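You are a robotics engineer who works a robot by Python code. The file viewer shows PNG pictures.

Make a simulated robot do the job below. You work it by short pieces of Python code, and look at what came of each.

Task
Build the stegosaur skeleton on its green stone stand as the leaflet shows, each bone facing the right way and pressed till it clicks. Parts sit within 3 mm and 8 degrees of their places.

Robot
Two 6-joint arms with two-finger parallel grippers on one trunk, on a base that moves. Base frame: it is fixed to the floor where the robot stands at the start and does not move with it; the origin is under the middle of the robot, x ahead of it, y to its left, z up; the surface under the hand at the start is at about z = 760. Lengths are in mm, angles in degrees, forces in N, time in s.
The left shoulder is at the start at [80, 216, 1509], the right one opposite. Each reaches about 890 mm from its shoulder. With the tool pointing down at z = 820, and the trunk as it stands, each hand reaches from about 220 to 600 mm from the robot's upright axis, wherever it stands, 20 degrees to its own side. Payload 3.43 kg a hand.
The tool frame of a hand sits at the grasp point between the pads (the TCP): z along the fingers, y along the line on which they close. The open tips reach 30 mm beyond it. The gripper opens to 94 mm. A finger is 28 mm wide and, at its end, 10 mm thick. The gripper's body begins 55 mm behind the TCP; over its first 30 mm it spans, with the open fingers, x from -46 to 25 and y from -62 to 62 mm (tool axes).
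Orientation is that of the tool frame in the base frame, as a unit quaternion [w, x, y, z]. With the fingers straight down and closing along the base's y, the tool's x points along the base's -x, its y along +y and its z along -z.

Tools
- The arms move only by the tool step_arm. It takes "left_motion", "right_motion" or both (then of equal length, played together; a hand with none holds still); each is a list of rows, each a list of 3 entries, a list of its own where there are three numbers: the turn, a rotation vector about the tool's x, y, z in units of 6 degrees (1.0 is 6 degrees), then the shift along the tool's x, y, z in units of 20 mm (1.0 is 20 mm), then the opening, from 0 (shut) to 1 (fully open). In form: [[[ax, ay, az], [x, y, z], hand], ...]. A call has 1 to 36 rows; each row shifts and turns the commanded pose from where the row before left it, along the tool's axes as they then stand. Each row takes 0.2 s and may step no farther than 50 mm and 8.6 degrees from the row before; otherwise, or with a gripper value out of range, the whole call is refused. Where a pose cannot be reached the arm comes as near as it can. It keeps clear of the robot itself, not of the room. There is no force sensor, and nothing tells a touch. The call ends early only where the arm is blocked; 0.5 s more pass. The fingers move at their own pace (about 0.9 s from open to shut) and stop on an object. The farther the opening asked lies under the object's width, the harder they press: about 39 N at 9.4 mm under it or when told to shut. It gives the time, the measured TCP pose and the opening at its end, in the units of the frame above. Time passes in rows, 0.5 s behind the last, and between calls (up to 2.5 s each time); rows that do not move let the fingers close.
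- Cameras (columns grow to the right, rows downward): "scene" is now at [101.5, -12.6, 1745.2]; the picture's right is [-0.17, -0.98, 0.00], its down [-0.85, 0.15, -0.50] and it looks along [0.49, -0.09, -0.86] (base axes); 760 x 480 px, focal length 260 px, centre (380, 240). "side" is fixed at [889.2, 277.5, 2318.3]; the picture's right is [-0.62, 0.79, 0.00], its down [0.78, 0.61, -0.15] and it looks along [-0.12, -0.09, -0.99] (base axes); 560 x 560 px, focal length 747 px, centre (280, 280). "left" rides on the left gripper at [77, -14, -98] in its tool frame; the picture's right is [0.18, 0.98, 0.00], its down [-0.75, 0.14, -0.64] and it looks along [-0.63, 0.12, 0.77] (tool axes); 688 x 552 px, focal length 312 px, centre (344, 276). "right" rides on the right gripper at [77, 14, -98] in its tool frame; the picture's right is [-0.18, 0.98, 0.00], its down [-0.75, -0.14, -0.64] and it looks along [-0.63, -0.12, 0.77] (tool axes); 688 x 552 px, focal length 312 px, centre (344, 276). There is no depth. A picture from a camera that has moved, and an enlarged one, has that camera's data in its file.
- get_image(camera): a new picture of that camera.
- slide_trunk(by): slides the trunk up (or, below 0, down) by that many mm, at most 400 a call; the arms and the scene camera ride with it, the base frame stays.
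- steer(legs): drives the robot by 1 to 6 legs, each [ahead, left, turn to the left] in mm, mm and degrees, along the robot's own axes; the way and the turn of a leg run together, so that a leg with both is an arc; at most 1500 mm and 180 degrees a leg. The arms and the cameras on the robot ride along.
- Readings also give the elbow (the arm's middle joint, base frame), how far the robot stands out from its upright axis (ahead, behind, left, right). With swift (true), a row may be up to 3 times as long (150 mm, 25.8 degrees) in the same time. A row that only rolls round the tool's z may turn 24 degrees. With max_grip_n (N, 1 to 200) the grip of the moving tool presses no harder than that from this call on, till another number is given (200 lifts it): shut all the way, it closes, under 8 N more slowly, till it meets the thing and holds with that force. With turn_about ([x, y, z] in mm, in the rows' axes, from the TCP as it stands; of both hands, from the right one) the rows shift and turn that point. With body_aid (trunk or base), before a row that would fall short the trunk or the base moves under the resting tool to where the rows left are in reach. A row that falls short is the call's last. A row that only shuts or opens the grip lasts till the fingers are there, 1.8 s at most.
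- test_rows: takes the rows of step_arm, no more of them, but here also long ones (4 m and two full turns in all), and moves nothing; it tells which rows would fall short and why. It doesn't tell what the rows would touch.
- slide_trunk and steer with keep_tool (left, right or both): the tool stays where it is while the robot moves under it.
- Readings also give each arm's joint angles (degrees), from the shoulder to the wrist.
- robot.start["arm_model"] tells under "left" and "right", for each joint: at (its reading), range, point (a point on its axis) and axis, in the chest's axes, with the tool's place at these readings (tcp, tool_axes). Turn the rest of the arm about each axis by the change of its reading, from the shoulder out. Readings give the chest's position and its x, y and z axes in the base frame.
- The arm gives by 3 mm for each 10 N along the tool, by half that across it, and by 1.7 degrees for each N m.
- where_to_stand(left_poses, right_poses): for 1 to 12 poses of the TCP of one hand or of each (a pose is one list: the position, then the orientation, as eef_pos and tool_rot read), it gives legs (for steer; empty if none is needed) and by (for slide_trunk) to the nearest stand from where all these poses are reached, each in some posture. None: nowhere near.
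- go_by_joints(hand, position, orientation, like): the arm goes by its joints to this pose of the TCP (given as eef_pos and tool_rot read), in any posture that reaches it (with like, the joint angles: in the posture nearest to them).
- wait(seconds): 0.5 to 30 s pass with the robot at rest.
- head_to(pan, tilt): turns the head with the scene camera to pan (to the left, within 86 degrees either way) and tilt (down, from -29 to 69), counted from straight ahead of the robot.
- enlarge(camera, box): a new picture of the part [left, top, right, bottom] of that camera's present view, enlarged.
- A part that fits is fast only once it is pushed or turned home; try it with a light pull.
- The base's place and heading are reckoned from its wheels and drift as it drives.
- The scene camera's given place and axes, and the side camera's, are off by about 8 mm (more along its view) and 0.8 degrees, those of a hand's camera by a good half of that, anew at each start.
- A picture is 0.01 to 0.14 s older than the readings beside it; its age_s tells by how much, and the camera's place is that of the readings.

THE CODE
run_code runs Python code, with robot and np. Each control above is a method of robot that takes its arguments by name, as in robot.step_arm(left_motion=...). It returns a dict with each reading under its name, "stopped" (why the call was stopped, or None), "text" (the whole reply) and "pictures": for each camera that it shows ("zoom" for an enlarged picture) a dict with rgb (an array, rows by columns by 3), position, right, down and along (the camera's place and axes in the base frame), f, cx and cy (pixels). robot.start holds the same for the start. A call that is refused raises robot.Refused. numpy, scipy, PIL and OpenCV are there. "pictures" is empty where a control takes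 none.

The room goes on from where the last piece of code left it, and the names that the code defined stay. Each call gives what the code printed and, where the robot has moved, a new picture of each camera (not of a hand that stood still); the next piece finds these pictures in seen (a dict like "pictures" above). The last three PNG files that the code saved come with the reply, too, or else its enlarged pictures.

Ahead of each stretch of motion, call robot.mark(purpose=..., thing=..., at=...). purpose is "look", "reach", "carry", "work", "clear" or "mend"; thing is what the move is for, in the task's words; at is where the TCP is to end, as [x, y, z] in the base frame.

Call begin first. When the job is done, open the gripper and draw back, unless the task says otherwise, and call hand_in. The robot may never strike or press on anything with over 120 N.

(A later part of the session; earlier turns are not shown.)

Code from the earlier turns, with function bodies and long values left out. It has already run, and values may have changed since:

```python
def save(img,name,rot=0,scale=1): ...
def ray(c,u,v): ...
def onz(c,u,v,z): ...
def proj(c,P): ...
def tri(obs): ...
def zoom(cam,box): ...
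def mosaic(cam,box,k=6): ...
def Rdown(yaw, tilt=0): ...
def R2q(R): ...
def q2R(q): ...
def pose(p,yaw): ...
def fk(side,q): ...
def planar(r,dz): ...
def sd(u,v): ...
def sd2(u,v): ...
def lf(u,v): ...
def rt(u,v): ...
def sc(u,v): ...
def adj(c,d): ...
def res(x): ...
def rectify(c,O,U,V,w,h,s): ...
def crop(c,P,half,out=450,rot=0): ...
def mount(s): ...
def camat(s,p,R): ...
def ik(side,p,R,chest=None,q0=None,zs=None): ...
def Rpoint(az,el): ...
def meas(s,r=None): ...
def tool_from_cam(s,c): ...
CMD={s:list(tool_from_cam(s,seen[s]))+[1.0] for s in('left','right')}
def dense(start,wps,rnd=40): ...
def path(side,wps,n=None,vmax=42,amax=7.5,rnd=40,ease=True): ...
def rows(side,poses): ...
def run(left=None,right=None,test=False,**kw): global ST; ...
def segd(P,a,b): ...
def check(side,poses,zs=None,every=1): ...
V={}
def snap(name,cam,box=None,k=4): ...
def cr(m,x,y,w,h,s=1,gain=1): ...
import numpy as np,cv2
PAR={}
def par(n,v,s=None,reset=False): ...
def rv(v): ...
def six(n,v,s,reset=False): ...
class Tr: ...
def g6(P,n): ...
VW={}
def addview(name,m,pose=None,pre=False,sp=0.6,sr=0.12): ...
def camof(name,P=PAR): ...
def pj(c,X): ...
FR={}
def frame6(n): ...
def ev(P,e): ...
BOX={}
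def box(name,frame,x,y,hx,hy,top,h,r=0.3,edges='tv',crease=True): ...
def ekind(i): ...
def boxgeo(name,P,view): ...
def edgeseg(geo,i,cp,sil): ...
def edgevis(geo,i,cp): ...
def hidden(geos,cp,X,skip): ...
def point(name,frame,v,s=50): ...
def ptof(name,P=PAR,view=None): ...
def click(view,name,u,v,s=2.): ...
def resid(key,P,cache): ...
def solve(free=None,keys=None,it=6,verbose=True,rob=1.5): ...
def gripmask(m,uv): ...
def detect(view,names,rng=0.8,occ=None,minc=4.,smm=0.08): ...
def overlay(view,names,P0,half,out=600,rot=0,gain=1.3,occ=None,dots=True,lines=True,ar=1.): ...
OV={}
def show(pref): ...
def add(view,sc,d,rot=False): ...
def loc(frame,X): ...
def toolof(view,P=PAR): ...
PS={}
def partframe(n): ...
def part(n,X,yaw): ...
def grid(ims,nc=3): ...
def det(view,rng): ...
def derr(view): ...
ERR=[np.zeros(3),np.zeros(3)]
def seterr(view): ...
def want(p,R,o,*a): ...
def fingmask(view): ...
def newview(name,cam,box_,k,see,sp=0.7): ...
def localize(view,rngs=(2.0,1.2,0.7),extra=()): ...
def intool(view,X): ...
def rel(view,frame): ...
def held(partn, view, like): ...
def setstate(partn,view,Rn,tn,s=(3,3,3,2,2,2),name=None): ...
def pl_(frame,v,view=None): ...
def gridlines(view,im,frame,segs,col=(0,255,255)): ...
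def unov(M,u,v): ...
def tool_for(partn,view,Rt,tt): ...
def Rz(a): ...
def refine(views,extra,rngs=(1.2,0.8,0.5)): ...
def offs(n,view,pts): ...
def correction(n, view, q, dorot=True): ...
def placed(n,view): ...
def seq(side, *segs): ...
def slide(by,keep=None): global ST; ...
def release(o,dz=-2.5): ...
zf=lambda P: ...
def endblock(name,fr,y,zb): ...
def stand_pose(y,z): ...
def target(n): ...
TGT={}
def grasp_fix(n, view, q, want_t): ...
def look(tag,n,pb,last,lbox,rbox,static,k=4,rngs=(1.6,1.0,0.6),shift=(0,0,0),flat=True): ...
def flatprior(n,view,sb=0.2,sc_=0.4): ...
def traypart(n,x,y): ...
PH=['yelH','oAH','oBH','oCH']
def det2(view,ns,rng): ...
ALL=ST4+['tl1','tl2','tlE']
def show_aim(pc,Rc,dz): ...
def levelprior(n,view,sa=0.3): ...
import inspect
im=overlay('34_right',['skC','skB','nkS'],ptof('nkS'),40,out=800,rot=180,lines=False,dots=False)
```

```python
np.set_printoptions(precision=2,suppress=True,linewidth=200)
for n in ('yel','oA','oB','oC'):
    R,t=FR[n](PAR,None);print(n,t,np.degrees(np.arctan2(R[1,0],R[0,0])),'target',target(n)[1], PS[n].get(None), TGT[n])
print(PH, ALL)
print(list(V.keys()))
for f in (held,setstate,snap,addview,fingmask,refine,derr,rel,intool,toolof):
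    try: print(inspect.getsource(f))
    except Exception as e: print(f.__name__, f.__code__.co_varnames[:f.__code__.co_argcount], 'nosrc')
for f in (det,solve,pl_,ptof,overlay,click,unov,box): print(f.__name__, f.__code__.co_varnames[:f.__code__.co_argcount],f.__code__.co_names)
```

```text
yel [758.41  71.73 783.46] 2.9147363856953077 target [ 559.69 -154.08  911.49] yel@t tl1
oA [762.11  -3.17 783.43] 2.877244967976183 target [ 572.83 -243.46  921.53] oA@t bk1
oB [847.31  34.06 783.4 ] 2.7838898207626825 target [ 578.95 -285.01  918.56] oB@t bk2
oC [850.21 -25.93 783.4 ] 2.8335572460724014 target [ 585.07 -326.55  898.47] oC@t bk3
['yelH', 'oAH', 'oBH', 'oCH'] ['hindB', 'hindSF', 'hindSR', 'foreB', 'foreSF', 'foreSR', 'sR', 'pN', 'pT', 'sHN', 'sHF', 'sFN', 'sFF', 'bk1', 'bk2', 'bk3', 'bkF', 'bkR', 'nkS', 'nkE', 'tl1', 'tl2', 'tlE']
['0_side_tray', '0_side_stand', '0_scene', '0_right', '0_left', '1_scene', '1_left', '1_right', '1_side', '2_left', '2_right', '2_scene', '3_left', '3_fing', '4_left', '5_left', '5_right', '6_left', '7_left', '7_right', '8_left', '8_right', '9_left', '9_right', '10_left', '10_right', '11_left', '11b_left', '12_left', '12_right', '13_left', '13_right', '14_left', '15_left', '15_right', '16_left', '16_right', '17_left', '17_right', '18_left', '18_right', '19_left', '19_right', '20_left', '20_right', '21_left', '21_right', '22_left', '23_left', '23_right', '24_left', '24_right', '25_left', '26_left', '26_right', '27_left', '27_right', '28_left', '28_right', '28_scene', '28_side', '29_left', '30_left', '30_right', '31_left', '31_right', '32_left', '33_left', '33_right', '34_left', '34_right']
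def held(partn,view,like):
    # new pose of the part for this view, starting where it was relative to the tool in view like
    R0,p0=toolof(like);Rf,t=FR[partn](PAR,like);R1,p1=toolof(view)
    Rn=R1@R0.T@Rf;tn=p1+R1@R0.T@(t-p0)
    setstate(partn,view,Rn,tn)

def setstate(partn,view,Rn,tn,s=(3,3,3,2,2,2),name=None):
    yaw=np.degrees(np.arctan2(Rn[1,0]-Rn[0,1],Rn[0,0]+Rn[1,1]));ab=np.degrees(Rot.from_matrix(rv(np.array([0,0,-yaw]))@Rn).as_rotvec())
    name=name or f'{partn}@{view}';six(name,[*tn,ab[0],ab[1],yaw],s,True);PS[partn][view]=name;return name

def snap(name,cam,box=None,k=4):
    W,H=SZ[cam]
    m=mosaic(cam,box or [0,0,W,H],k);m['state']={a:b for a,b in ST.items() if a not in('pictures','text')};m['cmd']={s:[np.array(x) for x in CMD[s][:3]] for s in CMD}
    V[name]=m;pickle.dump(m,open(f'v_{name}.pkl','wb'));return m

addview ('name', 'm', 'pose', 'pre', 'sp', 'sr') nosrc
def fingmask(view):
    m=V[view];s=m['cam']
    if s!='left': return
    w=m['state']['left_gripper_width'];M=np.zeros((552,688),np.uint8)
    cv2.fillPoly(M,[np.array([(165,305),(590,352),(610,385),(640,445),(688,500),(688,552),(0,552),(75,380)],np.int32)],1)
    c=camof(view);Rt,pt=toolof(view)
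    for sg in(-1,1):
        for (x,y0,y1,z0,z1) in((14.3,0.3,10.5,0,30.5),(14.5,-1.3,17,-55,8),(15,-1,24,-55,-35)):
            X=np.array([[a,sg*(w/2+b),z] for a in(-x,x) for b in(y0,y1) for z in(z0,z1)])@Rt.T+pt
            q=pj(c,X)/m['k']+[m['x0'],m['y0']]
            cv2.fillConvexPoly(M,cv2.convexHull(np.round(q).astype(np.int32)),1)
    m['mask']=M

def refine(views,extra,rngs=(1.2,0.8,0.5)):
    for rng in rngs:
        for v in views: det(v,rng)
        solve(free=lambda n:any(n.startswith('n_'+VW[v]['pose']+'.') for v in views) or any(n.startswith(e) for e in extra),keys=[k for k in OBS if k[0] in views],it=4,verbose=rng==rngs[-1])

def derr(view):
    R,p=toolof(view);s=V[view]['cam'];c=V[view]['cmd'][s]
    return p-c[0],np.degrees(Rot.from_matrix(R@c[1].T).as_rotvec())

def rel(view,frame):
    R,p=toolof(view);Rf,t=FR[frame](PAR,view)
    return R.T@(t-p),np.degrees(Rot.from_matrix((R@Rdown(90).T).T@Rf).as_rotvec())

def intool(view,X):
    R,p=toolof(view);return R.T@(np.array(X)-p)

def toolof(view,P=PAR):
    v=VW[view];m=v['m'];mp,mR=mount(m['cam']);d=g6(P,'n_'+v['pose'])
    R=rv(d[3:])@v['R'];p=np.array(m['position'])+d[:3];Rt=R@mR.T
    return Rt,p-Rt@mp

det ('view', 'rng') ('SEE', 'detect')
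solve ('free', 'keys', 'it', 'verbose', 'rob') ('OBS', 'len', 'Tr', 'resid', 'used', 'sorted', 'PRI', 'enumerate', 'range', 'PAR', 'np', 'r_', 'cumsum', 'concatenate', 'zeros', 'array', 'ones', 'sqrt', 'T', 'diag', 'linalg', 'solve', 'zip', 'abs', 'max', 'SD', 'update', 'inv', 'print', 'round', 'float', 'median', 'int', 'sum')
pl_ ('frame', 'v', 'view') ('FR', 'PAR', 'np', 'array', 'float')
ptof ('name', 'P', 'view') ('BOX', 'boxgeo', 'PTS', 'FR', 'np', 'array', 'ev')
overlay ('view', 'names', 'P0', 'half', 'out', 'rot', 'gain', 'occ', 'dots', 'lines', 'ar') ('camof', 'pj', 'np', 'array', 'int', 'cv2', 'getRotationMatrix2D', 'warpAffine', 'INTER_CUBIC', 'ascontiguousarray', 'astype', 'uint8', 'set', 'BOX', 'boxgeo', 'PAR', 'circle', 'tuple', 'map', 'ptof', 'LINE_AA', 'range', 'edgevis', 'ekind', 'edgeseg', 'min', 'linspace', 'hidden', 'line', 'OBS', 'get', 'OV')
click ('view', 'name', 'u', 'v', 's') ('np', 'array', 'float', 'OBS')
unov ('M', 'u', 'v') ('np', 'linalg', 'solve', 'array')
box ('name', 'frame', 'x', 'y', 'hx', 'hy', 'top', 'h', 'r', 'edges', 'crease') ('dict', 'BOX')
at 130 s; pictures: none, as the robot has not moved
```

```python
for v in V:
    if v in VW:
        c=camof(v);m=V[v];o=[]
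        for n in('yel','oA','oB','oC'):
            X=pl_(n,(0,0,15));q=pj(c,X[None])[0];H,W=m['rgb'].shape[:2]
            d=np.linalg.norm(X-m['position'])
            if 0<q[0]<W and 0<q[1]<H and (X-m['position'])@np.array(m['along'])>0: o.append((n,int(d),round(m['f']/d,1)))
        if o: print(v,o)
print(BOX['yelH'],BOX['yelP'],BOX['oAH'],BOX['oAP'],BOX['tl1'],BOX['bk1'])
```

```text
0_side_tray [('yel', 1539, np.float64(2.9)), ('oA', 1550, np.float64(2.9)), ('oB', 1539, np.float64(2.9)), ('oC', 1550, np.float64(2.9))]
0_scene [('yel', 1155, np.float64(1.3)), ('oA', 1154, np.float64(1.3)), ('oB', 1206, np.float64(1.3)), ('oC', 1207, np.float64(1.3))]
0_right [('yel', 558, np.float64(2.2)), ('oA', 524, np.float64(2.4)), ('oB', 583, np.float64(2.1)), ('oC', 561, np.float64(2.2))]
0_left [('yel', 511, np.float64(2.4)), ('oA', 545, np.float64(2.3)), ('oB', 576, np.float64(2.2)), ('oC', 604, np.float64(2.1))]
1_scene [('yel', 1065, np.float64(1.5)), ('oA', 1058, np.float64(1.5)), ('oB', 1102, np.float64(1.4)), ('oC', 1098, np.float64(1.4))]
1_left [('oB', 408, np.float64(3.1)), ('oC', 402, np.float64(3.1))]
2_left [('yel', 406, np.float64(4.6)), ('oA', 453, np.float64(4.1)), ('oB', 433, np.float64(4.3)), ('oC', 473, np.float64(3.9))]
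2_right [('yel', 751, np.float64(2.5)), ('oA', 697, np.float64(2.7)), ('oB', 780, np.float64(2.4)), ('oC', 742, np.float64(2.5))]
2_scene [('yel', 1065, np.float64(1.5)), ('oA', 1058, np.float64(1.5)), ('oB', 1101, np.float64(1.4)), ('oC', 1097, np.float64(1.4))]
3_fing [('yel', 576, np.float64(2.2)), ('oA', 642, np.float64(1.9)), ('oB', 620, np.float64(2.0)), ('oC', 673, np.float64(1.9))]
8_right [('yel', 751, np.float64(2.5)), ('oA', 698, np.float64(2.7)), ('oB', 780, np.float64(2.4)), ('oC', 742, np.float64(2.5))]
9_right [('yel', 750, np.float64(2.5)), ('oA', 697, np.float64(2.7)), ('oB', 779, np.float64(2.4)), ('oC', 741, np.float64(2.5))]
10_right [('yel', 752, np.float64(2.5)), ('oA', 698, np.float64(2.7)), ('oB', 781, np.float64(2.4)), ('oC', 743, np.float64(2.5))]
12_right [('yel', 737, np.float64(2.5)), ('oA', 683, np.float64(2.7)), ('oB', 767, np.float64(2.4)), ('oC', 728, np.float64(2.6))]
13_right [('yel', 737, np.float64(2.5)), ('oA', 683, np.float64(2.7)), ('oB', 767, np.float64(2.4)), ('oC', 728, np.float64(2.6))]
14_left [('yel', 191, np.float64(6.5)), ('oA', 244, np.float64(5.1)), ('oB', 208, np.float64(6.0))]
15_right [('yel', 737, np.float64(2.5)), ('oA', 682, np.float64(2.7)), ('oB', 767, np.float64(2.4)), ('oC', 728, np.float64(2.6))]
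16_right [('yel', 736, np.float64(2.5)), ('oA', 681, np.float64(2.7)), ('oB', 766, np.float64(2.4)), ('oC', 727, np.float64(2.6))]
17_right [('yel', 750, np.float64(1.7))]
18_right [('yel', 750, np.float64(2.5)), ('oA', 697, np.float64(2.7)), ('oB', 779, np.float64(2.4)), ('oC', 741, np.float64(2.5))]
19_right [('yel', 750, np.float64(2.5)), ('oA', 697, np.float64(2.7)), ('oB', 780, np.float64(2.4)), ('oC', 742, np.float64(2.5))]
20_right [('yel', 751, np.float64(2.5)), ('oA', 698, np.float64(2.7)), ('oB', 781, np.float64(2.4)), ('oC', 743, np.float64(2.5))]
21_right [('yel', 752, np.float64(2.5)), ('oA', 698, np.float64(2.7)), ('oB', 781, np.float64(2.4)), ('oC', 743, np.float64(2.5))]
23_right [('yel', 741, np.float64(2.5)), ('oA', 687, np.float64(2.7)), ('oB', 771, np.float64(2.4)), ('oC', 732, np.float64(2.6))]
24_right [('yel', 742, np.float64(2.5)), ('oA', 688, np.float64(2.7)), ('oB', 772, np.float64(2.4)), ('oC', 733, np.float64(2.5))]
26_right [('yel', 741, np.float64(2.5)), ('oA', 687, np.float64(2.7)), ('oB', 770, np.float64(2.4)), ('oC', 732, np.float64(2.6))]
27_right [('yel', 741, np.float64(2.5)), ('oA', 687, np.float64(2.7)), ('oB', 770, np.float64(2.4)), ('oC', 732, np.float64(2.6))]
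28_left [('yel', 157, np.float64(7.9)), ('oB', 228, np.float64(5.4))]
28_right [('yel', 741, np.float64(2.5)), ('oA', 687, np.float64(2.7)), ('oB', 770, np.float64(2.4)), ('oC', 732, np.float64(2.6))]
29_left [('yel', 158, np.float64(7.9)), ('oB', 228, np.float64(5.4))]
30_left [('oA', 383, np.float64(3.2))]
30_right [('yel', 746, np.float64(2.5)), ('oA', 691, np.float64(2.7)), ('oB', 775, np.float64(2.4)), ('oC', 736, np.float64(2.5))]
31_right [('yel', 745, np.float64(2.5)), ('oA', 691, np.float64(2.7)), ('oB', 774, np.float64(2.4)), ('oC', 735, np.float64(2.5))]
33_right [('yel', 735, np.float64(2.5)), ('oA', 679, np.float64(2.7)), ('oB', 764, np.float64(2.4)), ('oC', 725, np.float64(2.6))]
34_right [('yel', 736, np.float64(2.5)), ('oA', 680, np.float64(2.7)), ('oB', 765, np.float64(2.4)), ('oC', 725, np.float64(2.6))]
{'frame': 'yel0', 'v': (0, 0, 'so.hx', 'so.hy', -1.2, 'st.sh'), 'r': 0.3, 'edges': 'vb', 'crease': True} {'frame': 'yel', 'v': (0, 0, 'pg.hx', 'pg.hy', 0.2, 'pg.h'), 'r': 0.4, 'edges': 'v', 'crease': False} {'frame': 'oA0', 'v': (0, 0, 'so.hx', 'so.hy', -1.2, 'st.sh'), 'r': 0.3, 'edges': 'vb', 'crease': True} {'frame': 'oA', 'v': (0, 0, 'pg.hx', 'pg.hy', 0.2, 'pg.h'), 'r': 0.4, 'edges': 'v', 'crease': False} {'frame': 'tail', 'v': (0, 0, 't1.hx', 't1.hy', 0, 't1.h'), 'r': 0.3, 'edges': 'tv', 'crease': True} {'frame': 'back', 'v': (0, 'bk.d1', 'bk.hx', 'bk.hy', 'bk.z1', 'bk.h'), 'r': 0.3, 'edges': 'tv', 'crease': True}
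at 130 s; pictures: none, as the robot has not moved
```

```python
ims=[]
for v,n in(('29_left','yel'),('14_left','yel'),('14_left','oA'),('14_left','oB'),('29_left','oB'),('2_left','oC')):
    ims.append(overlay(v,[n+'H'],pl_(n,(0,0,14)),42,out=500,rot=180))
save(grid(ims,3),'a.png')
print({k:round(float(PAR[k]),2) for k in PAR if k.startswith(('t1.','bk.','so.','pg.','st.'))})
```

```text
{'so.hx': 6.11, 'so.hy': 7.9, 'so.ix': 3.2, 'so.iy': 5.2, 'st.hw': 28.98, 'st.hy': 76.06, 'st.fw': 25.0, 'st.fy': -74.05, 'st.sh': 10.75, 'st.rh': 44.87, 'st.pw': 4.86, 'st.ty': 219.0, 'st.th': 87.01, 'st.ny': -152.91, 'st.nh': 63.05, 'bk.d1': 42.0, 'bk.z1': 2.97, 'bk.d3': -41.99, 'bk.z3': -20.07, 'bk.hx': 6.16, 'bk.hy': 7.93, 't1.hx': 6.19, 't1.hy': 7.91, 'bk.h': 18.0, 't1.h': 15.0, 'st.pv': 3.83, 'pg.hx': 2.79, 'pg.hy': 4.74, 'pg.h': 7.0, 'bk.yr': 57.95, 'bk.yf': -66.05, 'bk.zr': -26.93, 'bk.h3': 18.0}
at 130 s; pictures: a.png
```

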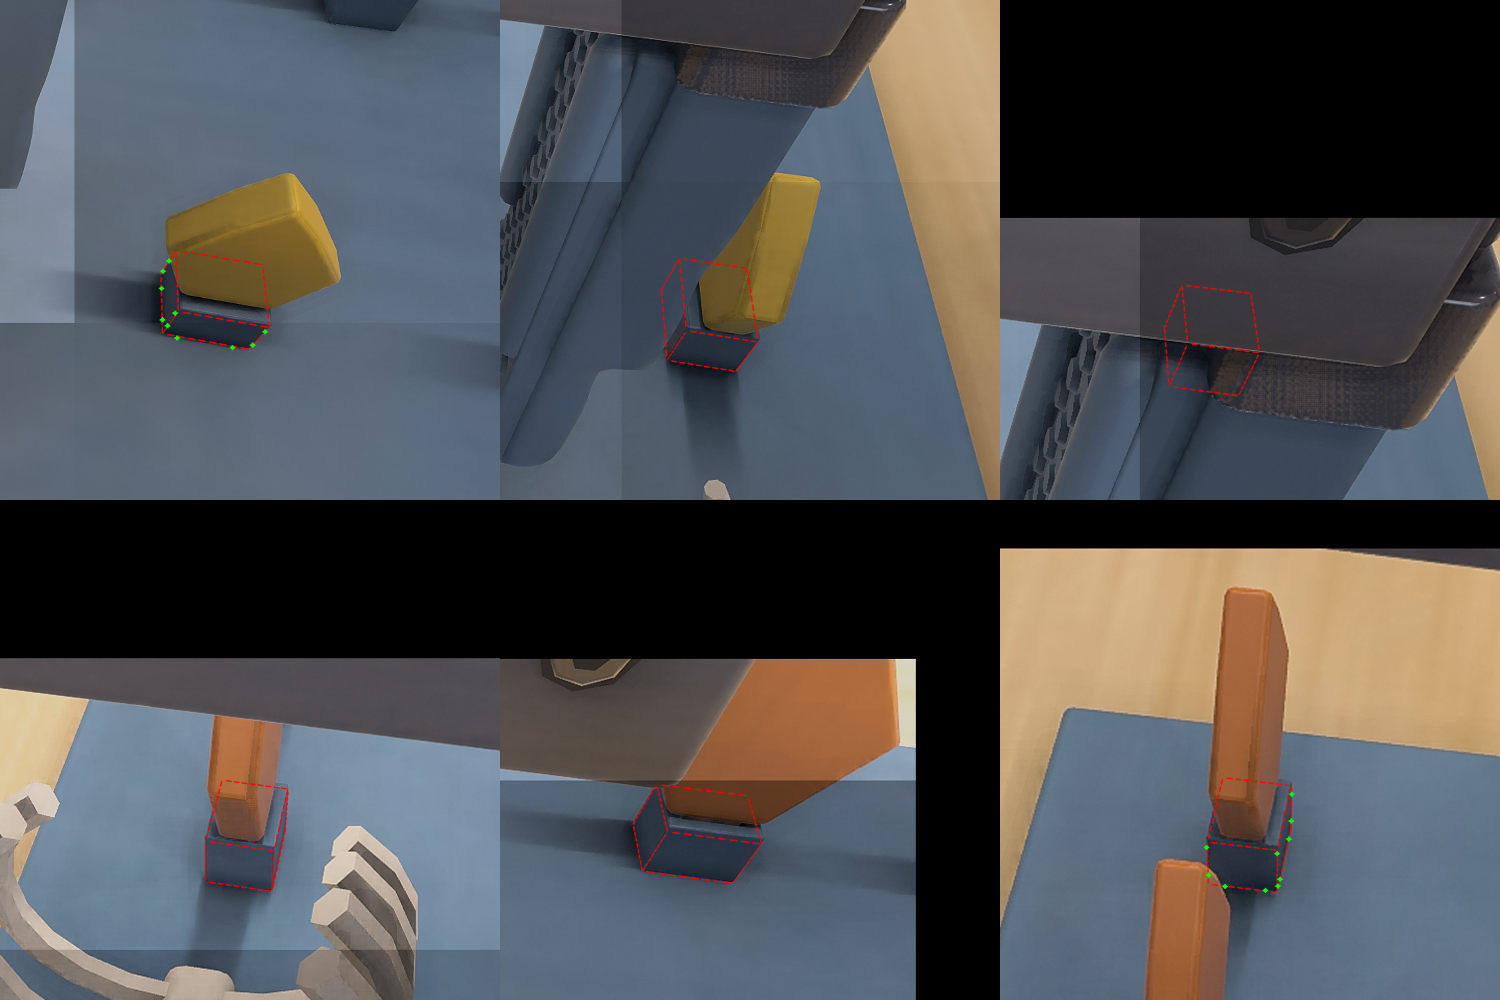

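```python
from scipy.spatial import ConvexHull
from scipy.optimize import least_squares
from scipy.ndimage import map_coordinates, gaussian_filter1d
SH={'y':dict(hb=8.,hw=14.,zw=16.,zt=36.,ht=0.8,hx=3.5,yt=0.,r=0.8),'o':dict(hb=8.,hw=19.,zw=24.,zt=53.,ht=0.8,hx=3.5,yt=0.,r=0.8)}
kind=lambda n:'y' if n=='yel' else 'o'
def plverts(s):
    r=s['r'];P=np.array([(s['hb'],0),(s['hw'],s['zw']),(s['yt']+s['ht'],s['zt']),(s['yt']-s['ht'],s['zt']),(-s['hw'],s['zw']),(-s['hb'],0)])
    # inset polygon for the bevel
    Q=[]
    for i in range(len(P)):
        a,b,c=P[i-1],P[i],P[(i+1)%len(P)];n1=(b-a)[::-1]*[1,-1];n2=(c-b)[::-1]*[1,-1];n1/=np.linalg.norm(n1);n2/=np.linalg.norm(n2)
        Q.append(b-r*0.6*(n1+n2)/(1+n1@n2))
    Q=np.array(Q)
    return np.array([(sg*(s['hx']-r*0.6),*p) for sg in(-1,1) for p in P]+[(sg*s['hx'],*p) for sg in(-1,1) for p in Q])
def hull2(view,R,t,s,c=None):
    X=plverts(s);q=pj(c if c is not None else camof(view),X@R.T+t);h=ConvexHull(q);return X,q,h
def plateness(rgb,k):
    f=rgb.astype(np.float32);return (f[...,0]-f[...,2])/(f[...,0]+f[...,2]+25)
def fingpoly(view,like):
    # left fingers, as seen in any view
    m=V[like];w=m['state']['left_gripper_width'];Rt,pt=toolof(like);c=camof(view);out=[]
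    for sg in(-1,1):
        for (x,y0,y1,z0,z1) in((14.6,0,11,0,31),(15,-1.3,17,-55,8),(15,-1,24,-55,-35)):
            X=np.array([[a,sg*(w/2+b),z] for a in(-x,x) for b in(y0,y1) for z in(z0,z1)])@Rt.T+pt
            out.append((sg,ConvexHull(pj(c,X)).equations))
    return out
SIL={}
def sildet(view,n,rng=1.5,ok=None,like=None,step=1.2,thr=0.12):
    m=V[view];R,t=FR[n](PAR,view);X,q,h=hull2(view,R,t,SH[kind(n)]);sc=m['f']/np.linalg.norm(t-m['position'])
    x0,y0=np.maximum(q.min(0)-8*sc,0).astype(int);x1,y1=(q.max(0)+8*sc).astype(int)
    I=cv2.GaussianBlur(plateness(m['rgb'][y0:y1,x0:x1],0),(0,0),0.7);pts=[]
    fp=fingpoly(view,like) if like else []
    for (i,j),e in zip(h.simplices,h.equations):
        L=np.linalg.norm(q[i]-q[j])/sc
        if L<2.5: continue
        for f in np.linspace(1/L,1-1/L,max(int(L/step),1)):
            P=X[i]+f*(X[j]-X[i]);u=pj(camof(view),(R@P+t)[None])[0]
            if ok and not ok(P): continue
            if any((eq[:,:2]@u+eq[:,2]).max()<0.5*sc for sg,eq in fp): continue
            d=np.arange(-(rng+0.6)*sc,(rng+0.6)*sc,0.25);U=u+d[:,None]*e[:2]-[x0,y0]
            if U.min()<1 or U[:,0].max()>I.shape[1]-2 or U[:,1].max()>I.shape[0]-2: continue
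            pr=map_coordinates(I,[U[:,1],U[:,0]],order=1);g=-gaussian_filter1d(pr,4,order=1)
            g[np.abs(d)>rng*sc]=-1;k=g.argmax()
            a,b=pr[max(k-12,0)],pr[min(k+12,len(pr)-1)]
            if a<0.33 or a-b<thr or abs(d[k])>rng*sc-0.3: continue
            pts.append(u+d[k]*e[:2])
    SIL[view,n]=np.array(pts).reshape(-1,2);return len(pts)
def silres(view,n,R,t,s,c=None):
    X,q,h=hull2(view,R,t,s,c);U=SIL[view,n];return (U@h.equations[:,:2].T+h.equations[:,2]).max(1)
def silshow(view,n,half=40,out=500,names=(),P0=None,rot=180):
    R,t=FR[n](PAR,view);im=overlay(view,list(names),t+[0,0,15] if P0 is None else P0,half,out=out,rot=rot).copy();M=OV[view]
    X,q,h=hull2(view,R,t,SH[kind(n)]);A=np.array(M)[:2];T=lambda u:(np.c_[u,np.ones(len(u))]@A.T)
    Q=T(q[h.vertices])
    for a,b in zip(Q,np.roll(Q,1,0)):
        L=max(int(np.linalg.norm(a-b)/8),1)
        for k in range(L): cv2.line(im,tuple(map(int,(a+(b-a)*k/L)*16)),tuple(map(int,(a+(b-a)*(k+.5)/L)*16)),(0,255,255),1,cv2.LINE_AA,4)
    for u in T(SIL.get((view,n),np.zeros((0,2)))): cv2.circle(im,tuple(map(int,u*16)),20,(255,0,255),-1,cv2.LINE_AA,4)
    return im
use=[('29_left','yel'),('14_left','yel'),('34_right','yel'),('2_left','yel'),('2_left','oA'),('2_left','oB'),('2_left','oC'),('34_right','oB'),('34_right','oA'),('34_right','oC'),('1_left','oC'),('0_right','yel')]
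print(np.array(OV['2_left']).shape)
for v,n in use: print(v,n,sildet(v,n,2.5))
save(grid([silshow(v,n,45,400) for v,n in use],4),'a.png')
```

```text
(2, 3)
29_left yel 80
14_left yel 36
34_right yel 34
2_left yel 27
2_left oA 39
2_left oB 45
2_left oC 52
34_right oB 12
34_right oA 91
34_right oC 24
1_left oC 89
0_right yel 86
at 130 s; pictures: a.png
```

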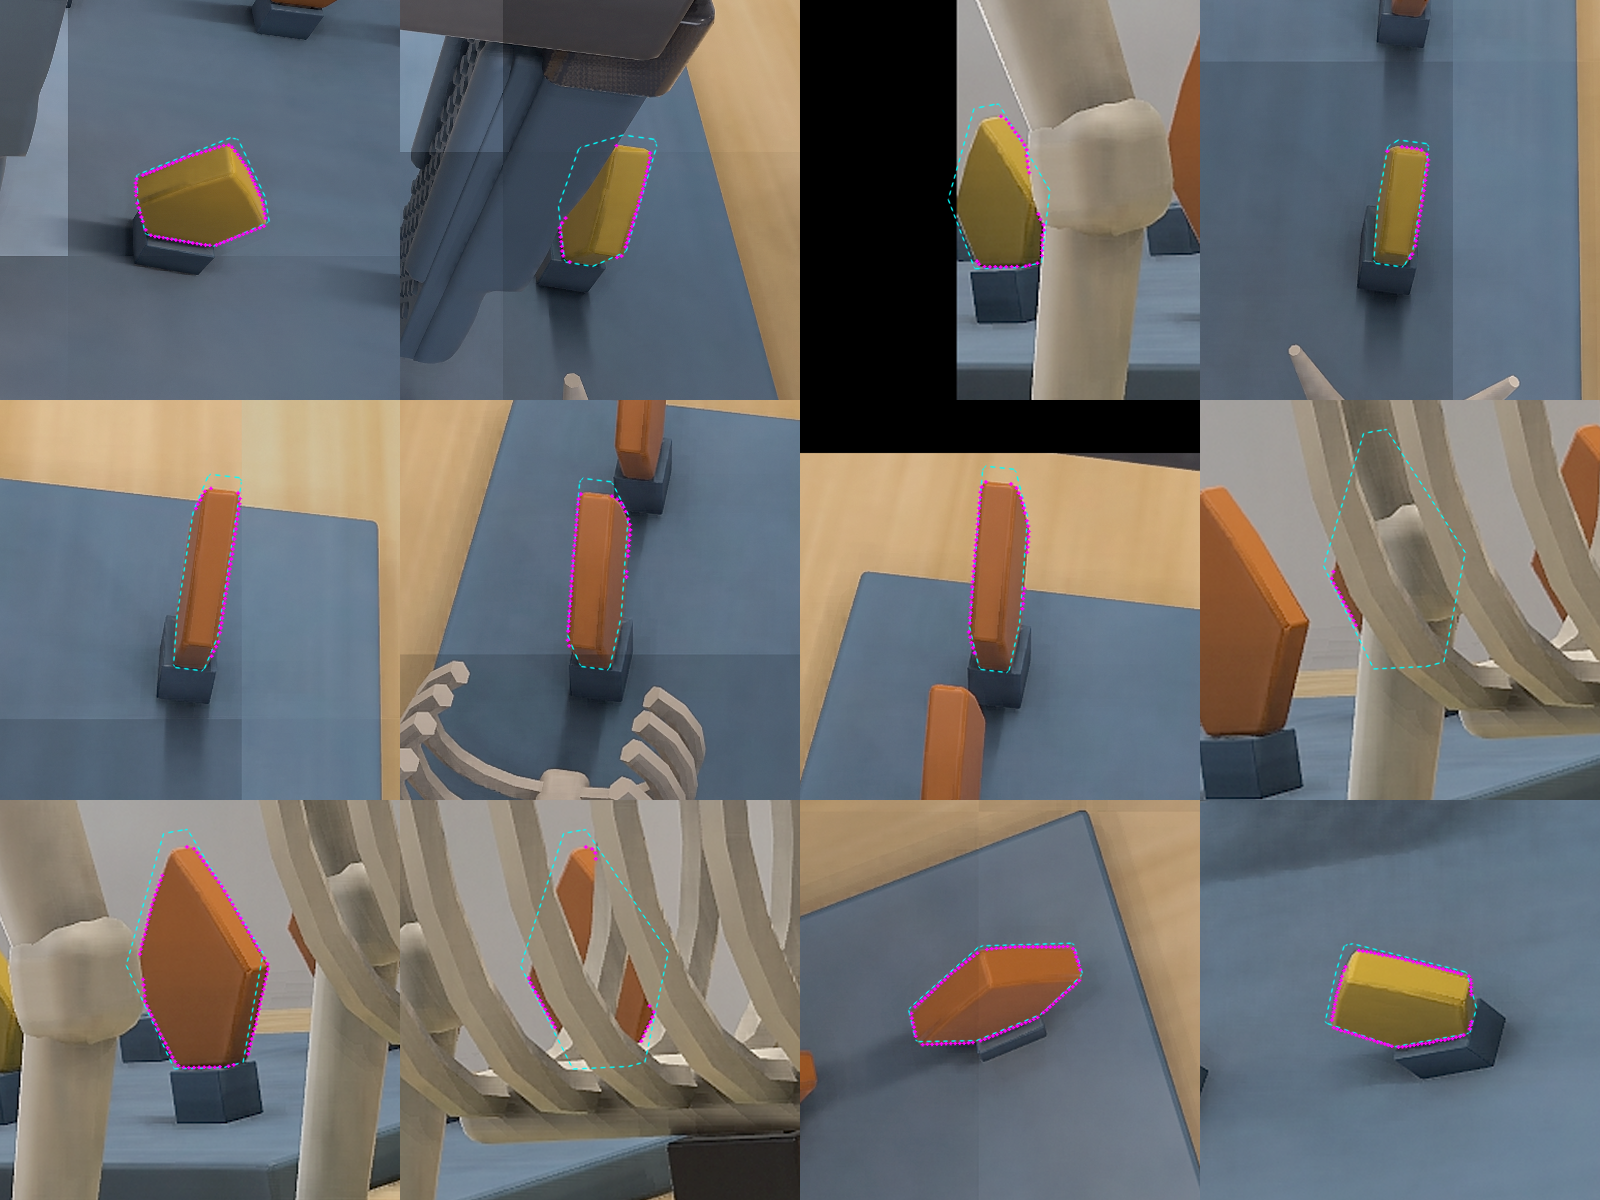

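```python
SH['y'].update(hw=13,zt=33.5,zw=15);SH['o'].update(zt=49.5,zw=22)
def fitshape(k,use,keys=('hb','hw','zw','zt','hx','yt')):
    for rng in(2.5,1.5,1.2):
        for v,n in use: sildet(v,n,rng)
        def f(x):
            s=dict(SH[k]);s.update(zip(keys,x));o=[]
            for i,(v,n) in enumerate(use):
                R,t=FR[n](PAR,v);d=x[len(keys)+3*i:len(keys)+3*i+3];sc=V[v]['f']/np.linalg.norm(t-V[v]['position'])
                o+=[silres(v,n,R,t+d,s)/sc*np.sqrt(sc/3),d*0.25]
            return np.concatenate(o)
        r=least_squares(f,np.r_[[SH[k][a] for a in keys],np.zeros(3*len(use))],loss='soft_l1',f_scale=0.2,diff_step=None)
        SH[k].update(zip(keys,r.x))
    print(k,{a:round(float(b),2) for a,b in SH[k].items()},r.x[len(keys):].reshape(-1,3).tolist().__repr__()[:0],np.median(np.abs(r.fun)));print(r.x[len(keys):].reshape(-1,3))
uy=[('29_left','yel'),('28_left','yel'),('2_left','yel'),('0_right','yel'),('0_left','yel'),('2_right','yel'),('0_side_tray','yel')]
uo=[('2_left','oA'),('2_left','oB'),('2_left','oC'),('34_right','oA'),('1_left','oC'),('1_left','oB'),('2_right','oA'),('2_right','oB'),('2_right','oC'),('0_right','oA'),('0_right','oB'),('0_right','oC')]
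fitshape('y',uy);fitshape('o',uo)
save(grid([silshow(v,n,42,400) for v,n in uy[:1]+uy[2:6]+uo[3:10]],4),'a.png')
```

```text
y {'hb': 7.64, 'hw': 13.93, 'zw': 14.58, 'zt': 33.47, 'ht': 0.8, 'hx': 3.64, 'yt': 0.0, 'r': 0.8}  0.08140563712404136
[[-0.03 -0.02  0.17]
 [-0.04 -0.05  0.05]
 [-0.32 -0.13  0.1 ]
 [-0.21 -0.04 -0.04]
 [-0.55  0.18  0.44]
 [ 0.91  0.98 -0.42]
 [-0.11 -0.04  0.23]]
o {'hb': 7.61, 'hw': 18.83, 'zw': 21.12, 'zt': 48.73, 'ht': 0.8, 'hx': 3.83, 'yt': 0.02, 'r': 0.8}  0.08154937590422892
[[-0.18 -0.22  0.04]
 [-0.23  0.45  0.85]
 [-0.02 -0.04  0.1 ]
 [ 0.85 -0.42  0.09]
 [-0.02  0.09 -0.2 ]
 [-0.29 -0.29  1.23]
 [ 0.58  0.46 -0.08]
 [ 0.39  0.06 -0.06]
 [ 0.53  0.19 -0.11]
 [-0.53 -0.5   0.73]
 [-0.1  -0.03  0.26]
 [ 0.    0.    0.  ]]
at 130 s; pictures: a.png
```

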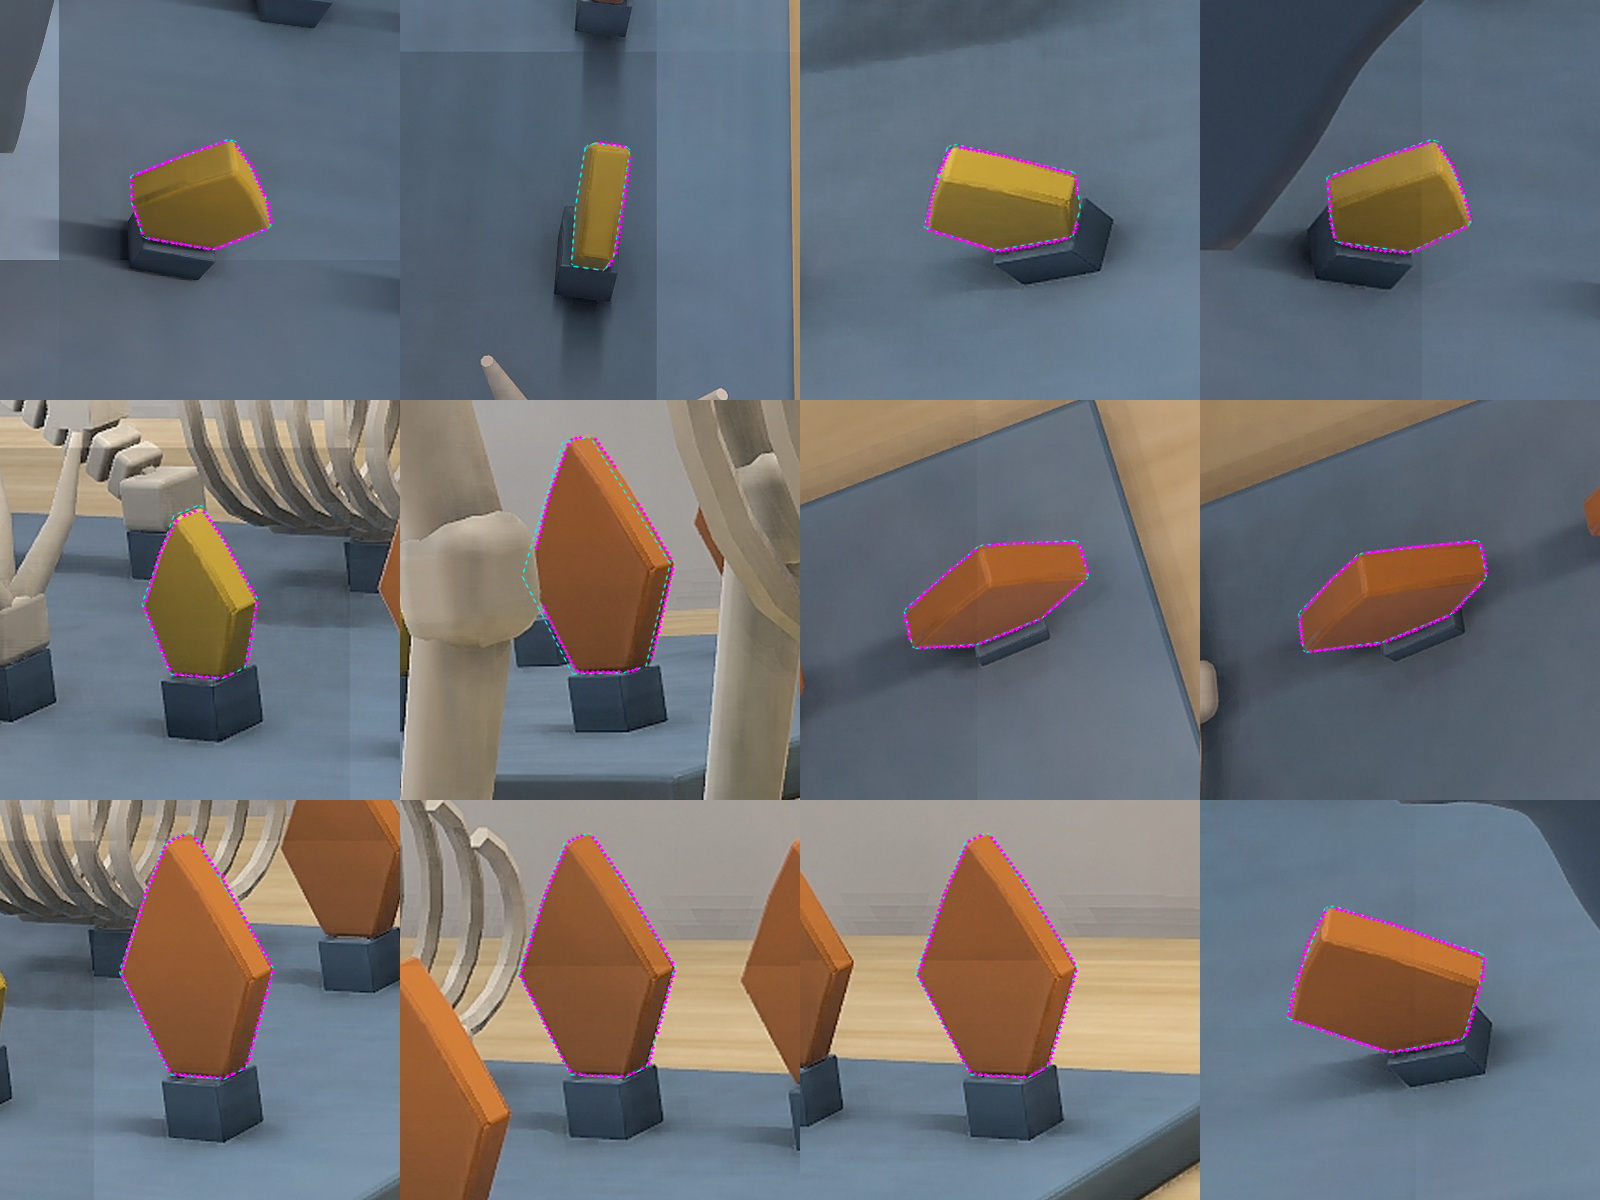

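```python
for v in('28_left','29_left','30_left','32_left','33_left','34_left'): print(v,derr(v))
ERR[:]=(np.array([-3,-3.4,-0.3]),np.array([0,0.1,0.1]))
GZ=39.
tc=PAR['tray.c'] if 'tray.c' in PAR else 2.8
sy=np.degrees(np.arctan2(FR['stand'](PAR,None)[0][1,0],FR['stand'](PAR,None)[0][0,0]));print(tc,sy)
ps=[]
for n in('oC','oB','oA','yel'):
    g=pl_(n,(0,0,GZ));t=target(n)[1]+[0,0,GZ]
    ps+=[want(g,Rdown(90+tc),.28),want(g+[0,0,60],Rdown(90+tc),.28),want(t+[0,0,45],Rdown(90+sy),.28),want(t,Rdown(90+sy),.28)]
print(check('left',ps,zs=1509))
print(check('left',ps,zs=1475))
print(CMD['left'])
```

```text
28_left (array([-3.76, -3.81, -0.09]), array([0.09, 0.08, 0.2 ]))
29_left (array([-3.23, -3.98, -0.19]), array([0.12, 0.06, 0.22]))
30_left (array([-3.2 , -2.16, -1.04]), array([-0.38,  0.  , -0.06]))
32_left (array([-3.04, -3.29, -0.47]), array([-0.01,  0.33, -0.14]))
33_left (array([-3.04, -3.68, -0.33]), array([0.22, 0.05, 0.22]))
34_left (array([-3.06, -3.74, -1.97]), array([ 0.06,  0.23, -0.17]))
2.8282212845869643 8.350293146205026
[[ 853.22  -22.52  822.7    10.97   39.49   12.48  -51.33  -70.37    1.13  201.93]
 [ 853.22  -22.52  882.7    10.97   25.3    51.3   -76.5   -70.38    0.    160.86]
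 [ 588.07 -323.15  982.77  -37.56   21.44   75.67  -97.04  -16.34    0.    251.71]
 [ 588.07 -323.15  937.77  -37.56   21.98   66.75  -88.67  -16.32    0.    254.25]
 [ 850.31   37.45  822.7    17.85   29.48   32.    -61.37  -77.26    0.    143.99]
 [ 850.31   37.45  882.7    17.85   21.55   57.25  -78.7   -77.26    0.    128.57]
 [ 581.95 -281.61 1002.86  -36.05   14.93   88.8  -103.66  -17.85    0.    221.03]
 [ 581.95 -281.61  957.86  -36.06   14.53   81.28  -95.74  -17.84    0.    219.48]
 [ 765.09    0.23  822.73   10.41   11.27   60.75  -71.91  -69.82    0.    106.95]
 [ 765.09    0.23  882.73   10.42    7.69   76.82  -84.4   -69.82    0.    111.04]
 [ 575.83 -240.06 1005.83  -34.25    8.72   97.71 -106.37  -19.66    0.    197.15]
 [ 575.83 -240.06  960.83  -34.26    8.     90.53  -98.46  -19.64    0.    195.11]
 [ 761.41   75.11  822.76   21.13    7.68   65.53  -73.1   -80.54    0.     72.19]
 [ 761.41   75.11  882.76   21.13    4.44   80.85  -85.18  -80.54    0.     80.79]
 [ 562.69 -150.68  995.79  -28.89   -4.56  111.27 -106.63  -25.02    0.    175.68]
 [ 562.69 -150.68  950.79  -28.89   -5.3   103.91  -98.53  -25.      0.    174.67]]
[[ 853.22  -22.52  822.7    10.97   28.24   41.3   -69.44  -70.37    0.    148.27]
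 [ 853.22  -22.52  882.7    10.97   23.14   61.1   -84.13  -70.38    0.    134.37]
 [ 588.07 -323.15  982.77  -37.56   21.78   81.24 -102.96  -16.35    0.    237.14]
 [ 588.07 -323.15  937.77  -37.56   21.46   73.67  -95.06  -16.33    0.    235.64]
 [ 850.31   37.45  822.7    17.85   23.81   48.69  -72.39  -77.26    0.    111.42]
 [ 850.31   37.45  882.7    17.85   19.81   66.19  -85.9   -77.26    0.    106.32]
 [ 581.95 -281.61 1002.86  -36.05   15.88   93.65 -109.46  -17.86    0.    208.85]
 [ 581.95 -281.61  957.86  -36.05   14.74   87.08 -101.76  -17.85    0.    204.43]
 [ 765.09    0.23  822.73   10.42    8.88   70.47  -79.24  -69.82    0.     94.95]
 [ 765.09    0.23  882.73   10.42    6.79   84.12  -90.81  -69.83    0.     99.41]
 [ 575.83 -240.06 1005.83  -34.25    9.9   102.42 -112.25  -19.67    0.    184.85]
 [ 575.83 -240.06  960.83  -34.25    8.46   96.06 -104.45  -19.65    0.    180.64]
 [ 761.41   75.11  822.76   21.13    5.52   74.73  -80.14  -80.54    0.     61.1 ]
 [ 761.41   75.11  882.76   21.13    3.63   87.97  -91.5   -80.54    0.     68.21]
 [ 562.69 -150.68  995.79  -28.89   -3.32  116.24 -112.84  -25.03    0.    159.53]
 [ 562.69 -150.68  950.79  -28.89   -4.84  109.55 -104.64  -25.01    0.    159.85]]
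[array([ 605.31, -438.35,  891.69]), array([[-0.14,  0.99,  0.  ],
       [ 0.99,  0.14, -0.  ],
       [-0.  ,  0.  , -1.  ]]), 0.0]
at 130 s; pictures: none, as the robot has not moved
```

```python
print(V['34_right']['position'],V['31_right']['position'],V['31_right']['state']['chest position'])
for zs in(1485,1490,1495,1500): print(zs,check('left',ps[:1],zs=zs))
save(grid([overlay(v,['bk1','bk2','bk3','tl1'],ptof('bk2')+[0,30,0],130,out=800,rot=180,dots=False) for v in('31_right','34_right')],2),'a.png')
```

```text
[ 315.5 -512.3  866. ] [ 316.6 -511.5  943.4] [215.0, -34.9, 1468.1]
1485 [[853.22 -22.52 822.7   10.97  29.95  36.28 -66.12 -70.37   0.   159.22]]
1490 [[853.22 -22.52 822.7   10.97  31.03  33.3  -64.22 -70.37   0.   165.41]]
1495 [[853.22 -22.52 822.7   10.97  32.36  29.8  -62.05 -70.37   0.   172.37]]
1500 [[853.22 -22.52 822.7   10.97  34.13  25.35 -59.37 -70.37   0.   180.66]]
at 130 s; pictures: a.png
```

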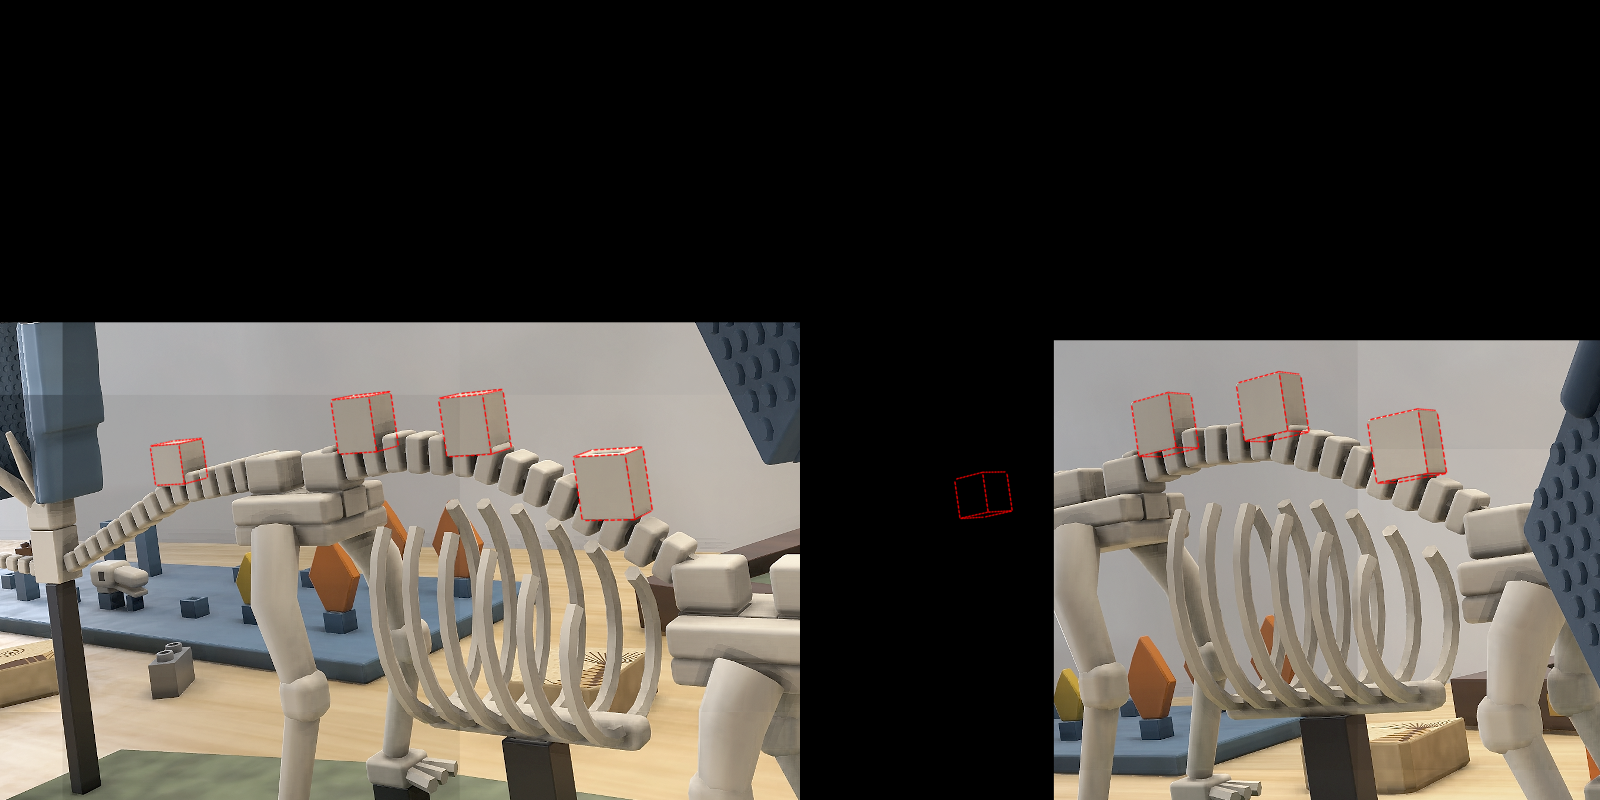

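```python
robot.mark(purpose='clear',thing='skull',at=(CMD['left'][0]+[0,0,93]).tolist())
run(release(0.43,-1.8)); slide(95)
def reach_plate(n,pre=()):
    g=pl_(n,(0,0,GZ));Rg=Rdown(90+tc)
    return seq('left',('path',[*pre,want(g+[0,0,68],Rg,.28,35),want(g,Rg,.28)]))
ps=reach_plate('oC');print(check('left',ps,zs=1486));run(ps,test=True)
```

```text
left: cmd [ 605.31 -438.35  889.89] meas-cmd [-2.01 -3.65  1.01] rot [ 0.25  0.41 -0.  ] w 40.9 q [-40.9, 47.0, 0.0, 35.9, 0.2, -83.0, -13.2]
t 130.7 stopped None chest [215.4, -34.5, 1392.0]
left meas-cmd [-2.31 -3.15 -1.19] [ 0.18  0.32 -0.  ]
right meas-cmd [-0.03 -1.66 -1.52] [ 0.1  -0.08  0.06]
t 132.4 None [215.1, -35.7, 1485.6] [-817.0, 23.0]
[[ 612.19 -426.82  982.27  -39.63   43.25   42.55  -85.66  -14.48    0.    352.36]
 [ 625.94 -403.76  977.05  -37.48   39.1    49.25  -88.21  -16.93    0.    328.95]
 [ 645.58 -370.82  969.59  -34.21   34.31   56.41  -90.59  -20.64    0.    298.04]
 [ 665.22 -337.87  962.13  -30.69   30.39   61.76  -92.02  -24.59    0.    269.87]
 [ 684.86 -304.92  954.67  -26.93   27.13   65.78  -92.79  -28.78    0.    245.41]
 [ 704.5  -271.98  947.2   -22.93   24.47   68.7   -93.05  -33.21    0.    224.25]
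 [ 724.15 -239.03  939.74  -18.73   22.36   70.64  -92.89  -37.85    0.    206.07]
 [ 743.79 -206.09  932.28  -14.34   20.8    71.68  -92.38  -42.67    0.    190.58]
 [ 763.43 -173.14  924.82   -9.82   19.8    71.83  -91.54  -47.63    0.    177.47]
 [ 783.07 -140.2   917.36   -5.2    19.38   71.12  -90.4   -52.67    0.    166.44]
 [ 802.71 -107.25  909.89   -0.56   19.56   69.5   -88.97  -57.75    0.    157.23]
 [ 822.35  -74.3   902.43    4.05   20.36   66.95  -87.21  -62.79    0.    149.78]
 [ 841.82  -41.64  893.73    8.53   21.87   63.06  -84.84  -67.95    0.    144.54]
 [ 853.01  -22.88  863.72   11.05   24.64   53.12  -77.66  -70.46    0.    145.52]
 [ 853.22  -22.52  836.38   11.09   27.49   43.11  -70.5   -70.51    0.    152.95]
 [ 853.22  -22.52  822.7    11.09   29.71   36.49  -66.1   -70.51    0.    159.69]]
every row is in reach
at 132 s; pictures: scene, right, left, side
```

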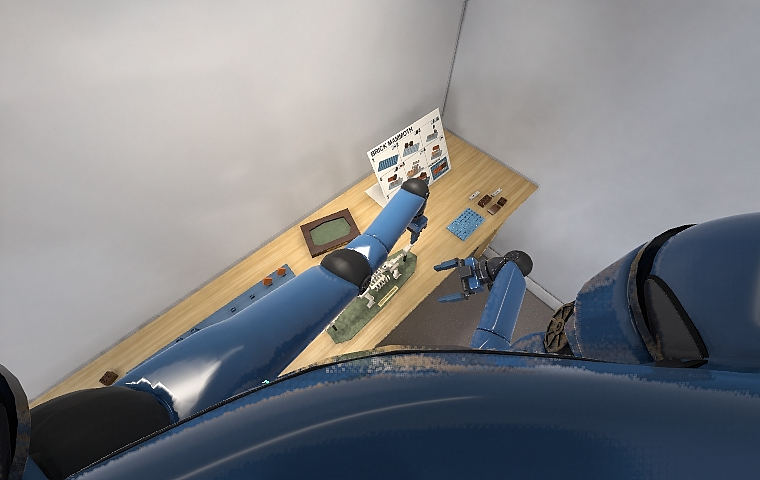

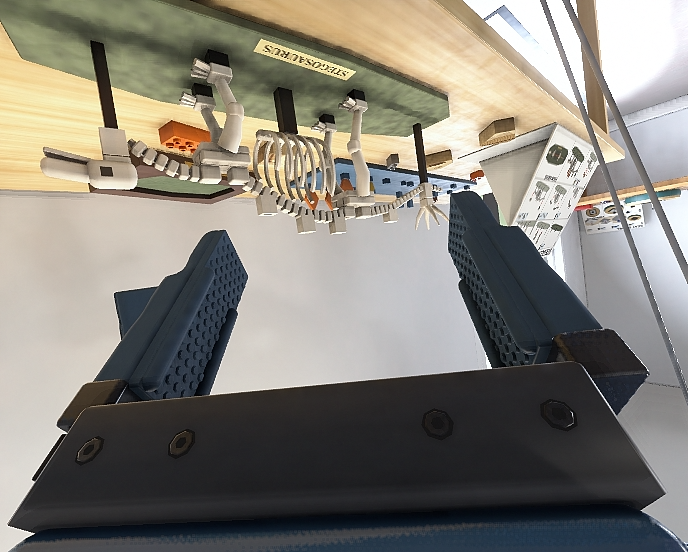

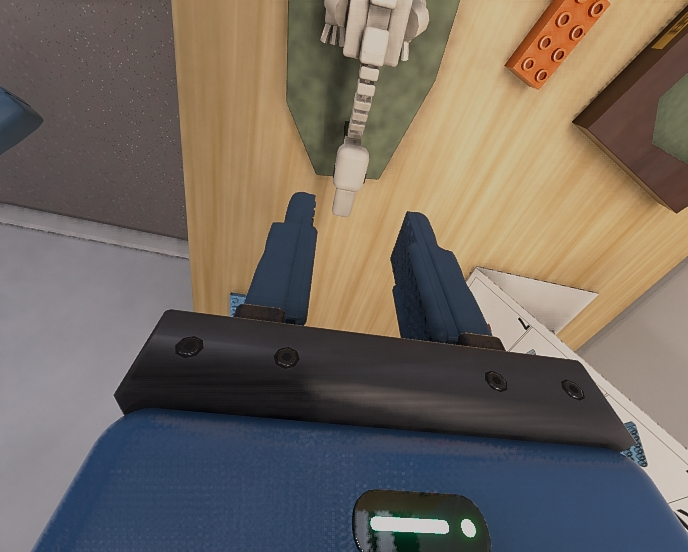

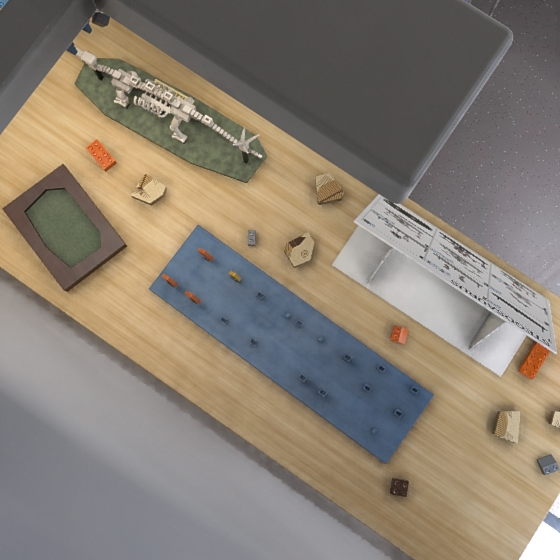

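```python
newview('35_right','right',[20,90,480,260],6,ALL+['skC','skB']);localize('35_right')
def reach_plate(n,pre=()):
    g=pl_(n,(0,0,GZ));Rg=Rdown(90+tc)
    return seq('left',('path',[*pre,want(g+[0,0,78],Rg,.28,40),want(g,Rg,.28)]))
ps=reach_plate('oC')
robot.mark(purpose='reach',thing='orange plate',at=ps[-1][0].tolist());r=run(ps)
newview('36_left','left',[172,0,516,276],4,PH);localize('36_left')
print(derr('36_left'),rel('36_left','oC'))
save(grid([silshow('36_left',n,42,600,names=[n+'H']) for n in('oC','oB')],2),'a.png')
```

```text
n 202 par 6 med 0.51 >3: 20
n_35_right.x=0.19(0.11)  n_35_right.y=0.15(0.07)  n_35_right.z=0.66(0.14)  n_35_right.a=0.02(0.01)  n_35_right.b=0.03(0.02)  n_35_right.c=0.01(0.02)
left: cmd [853.22 -22.52 822.7 ] meas-cmd [-3.62 -2.58  0.1 ] rot [0.16 0.1  0.03] w 25.7 q [10.6, 29.0, 0.0, 37.8, -0.1, -66.9, -69.9]
t 136.2 stopped None chest [215.2, -34.6, 1484.2]
n 18 par 6 med 0.25 >3: 0
n_36_left.x=0.33(0.29)  n_36_left.y=0.31(0.28)  n_36_left.z=-0.32(0.19)  n_36_left.a=0.03(0.11)  n_36_left.b=-0.03(0.10)  n_36_left.c=-0.06(0.05)
(array([-4.38, -3.05, -1.18]), array([ 0.1 ,  0.14, -0.06])) (array([-0.49,  1.37, 38.12]), array([-0.12, -0.01,  0.16]))
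at 136 s; pictures: scene, left, side, a.png
```

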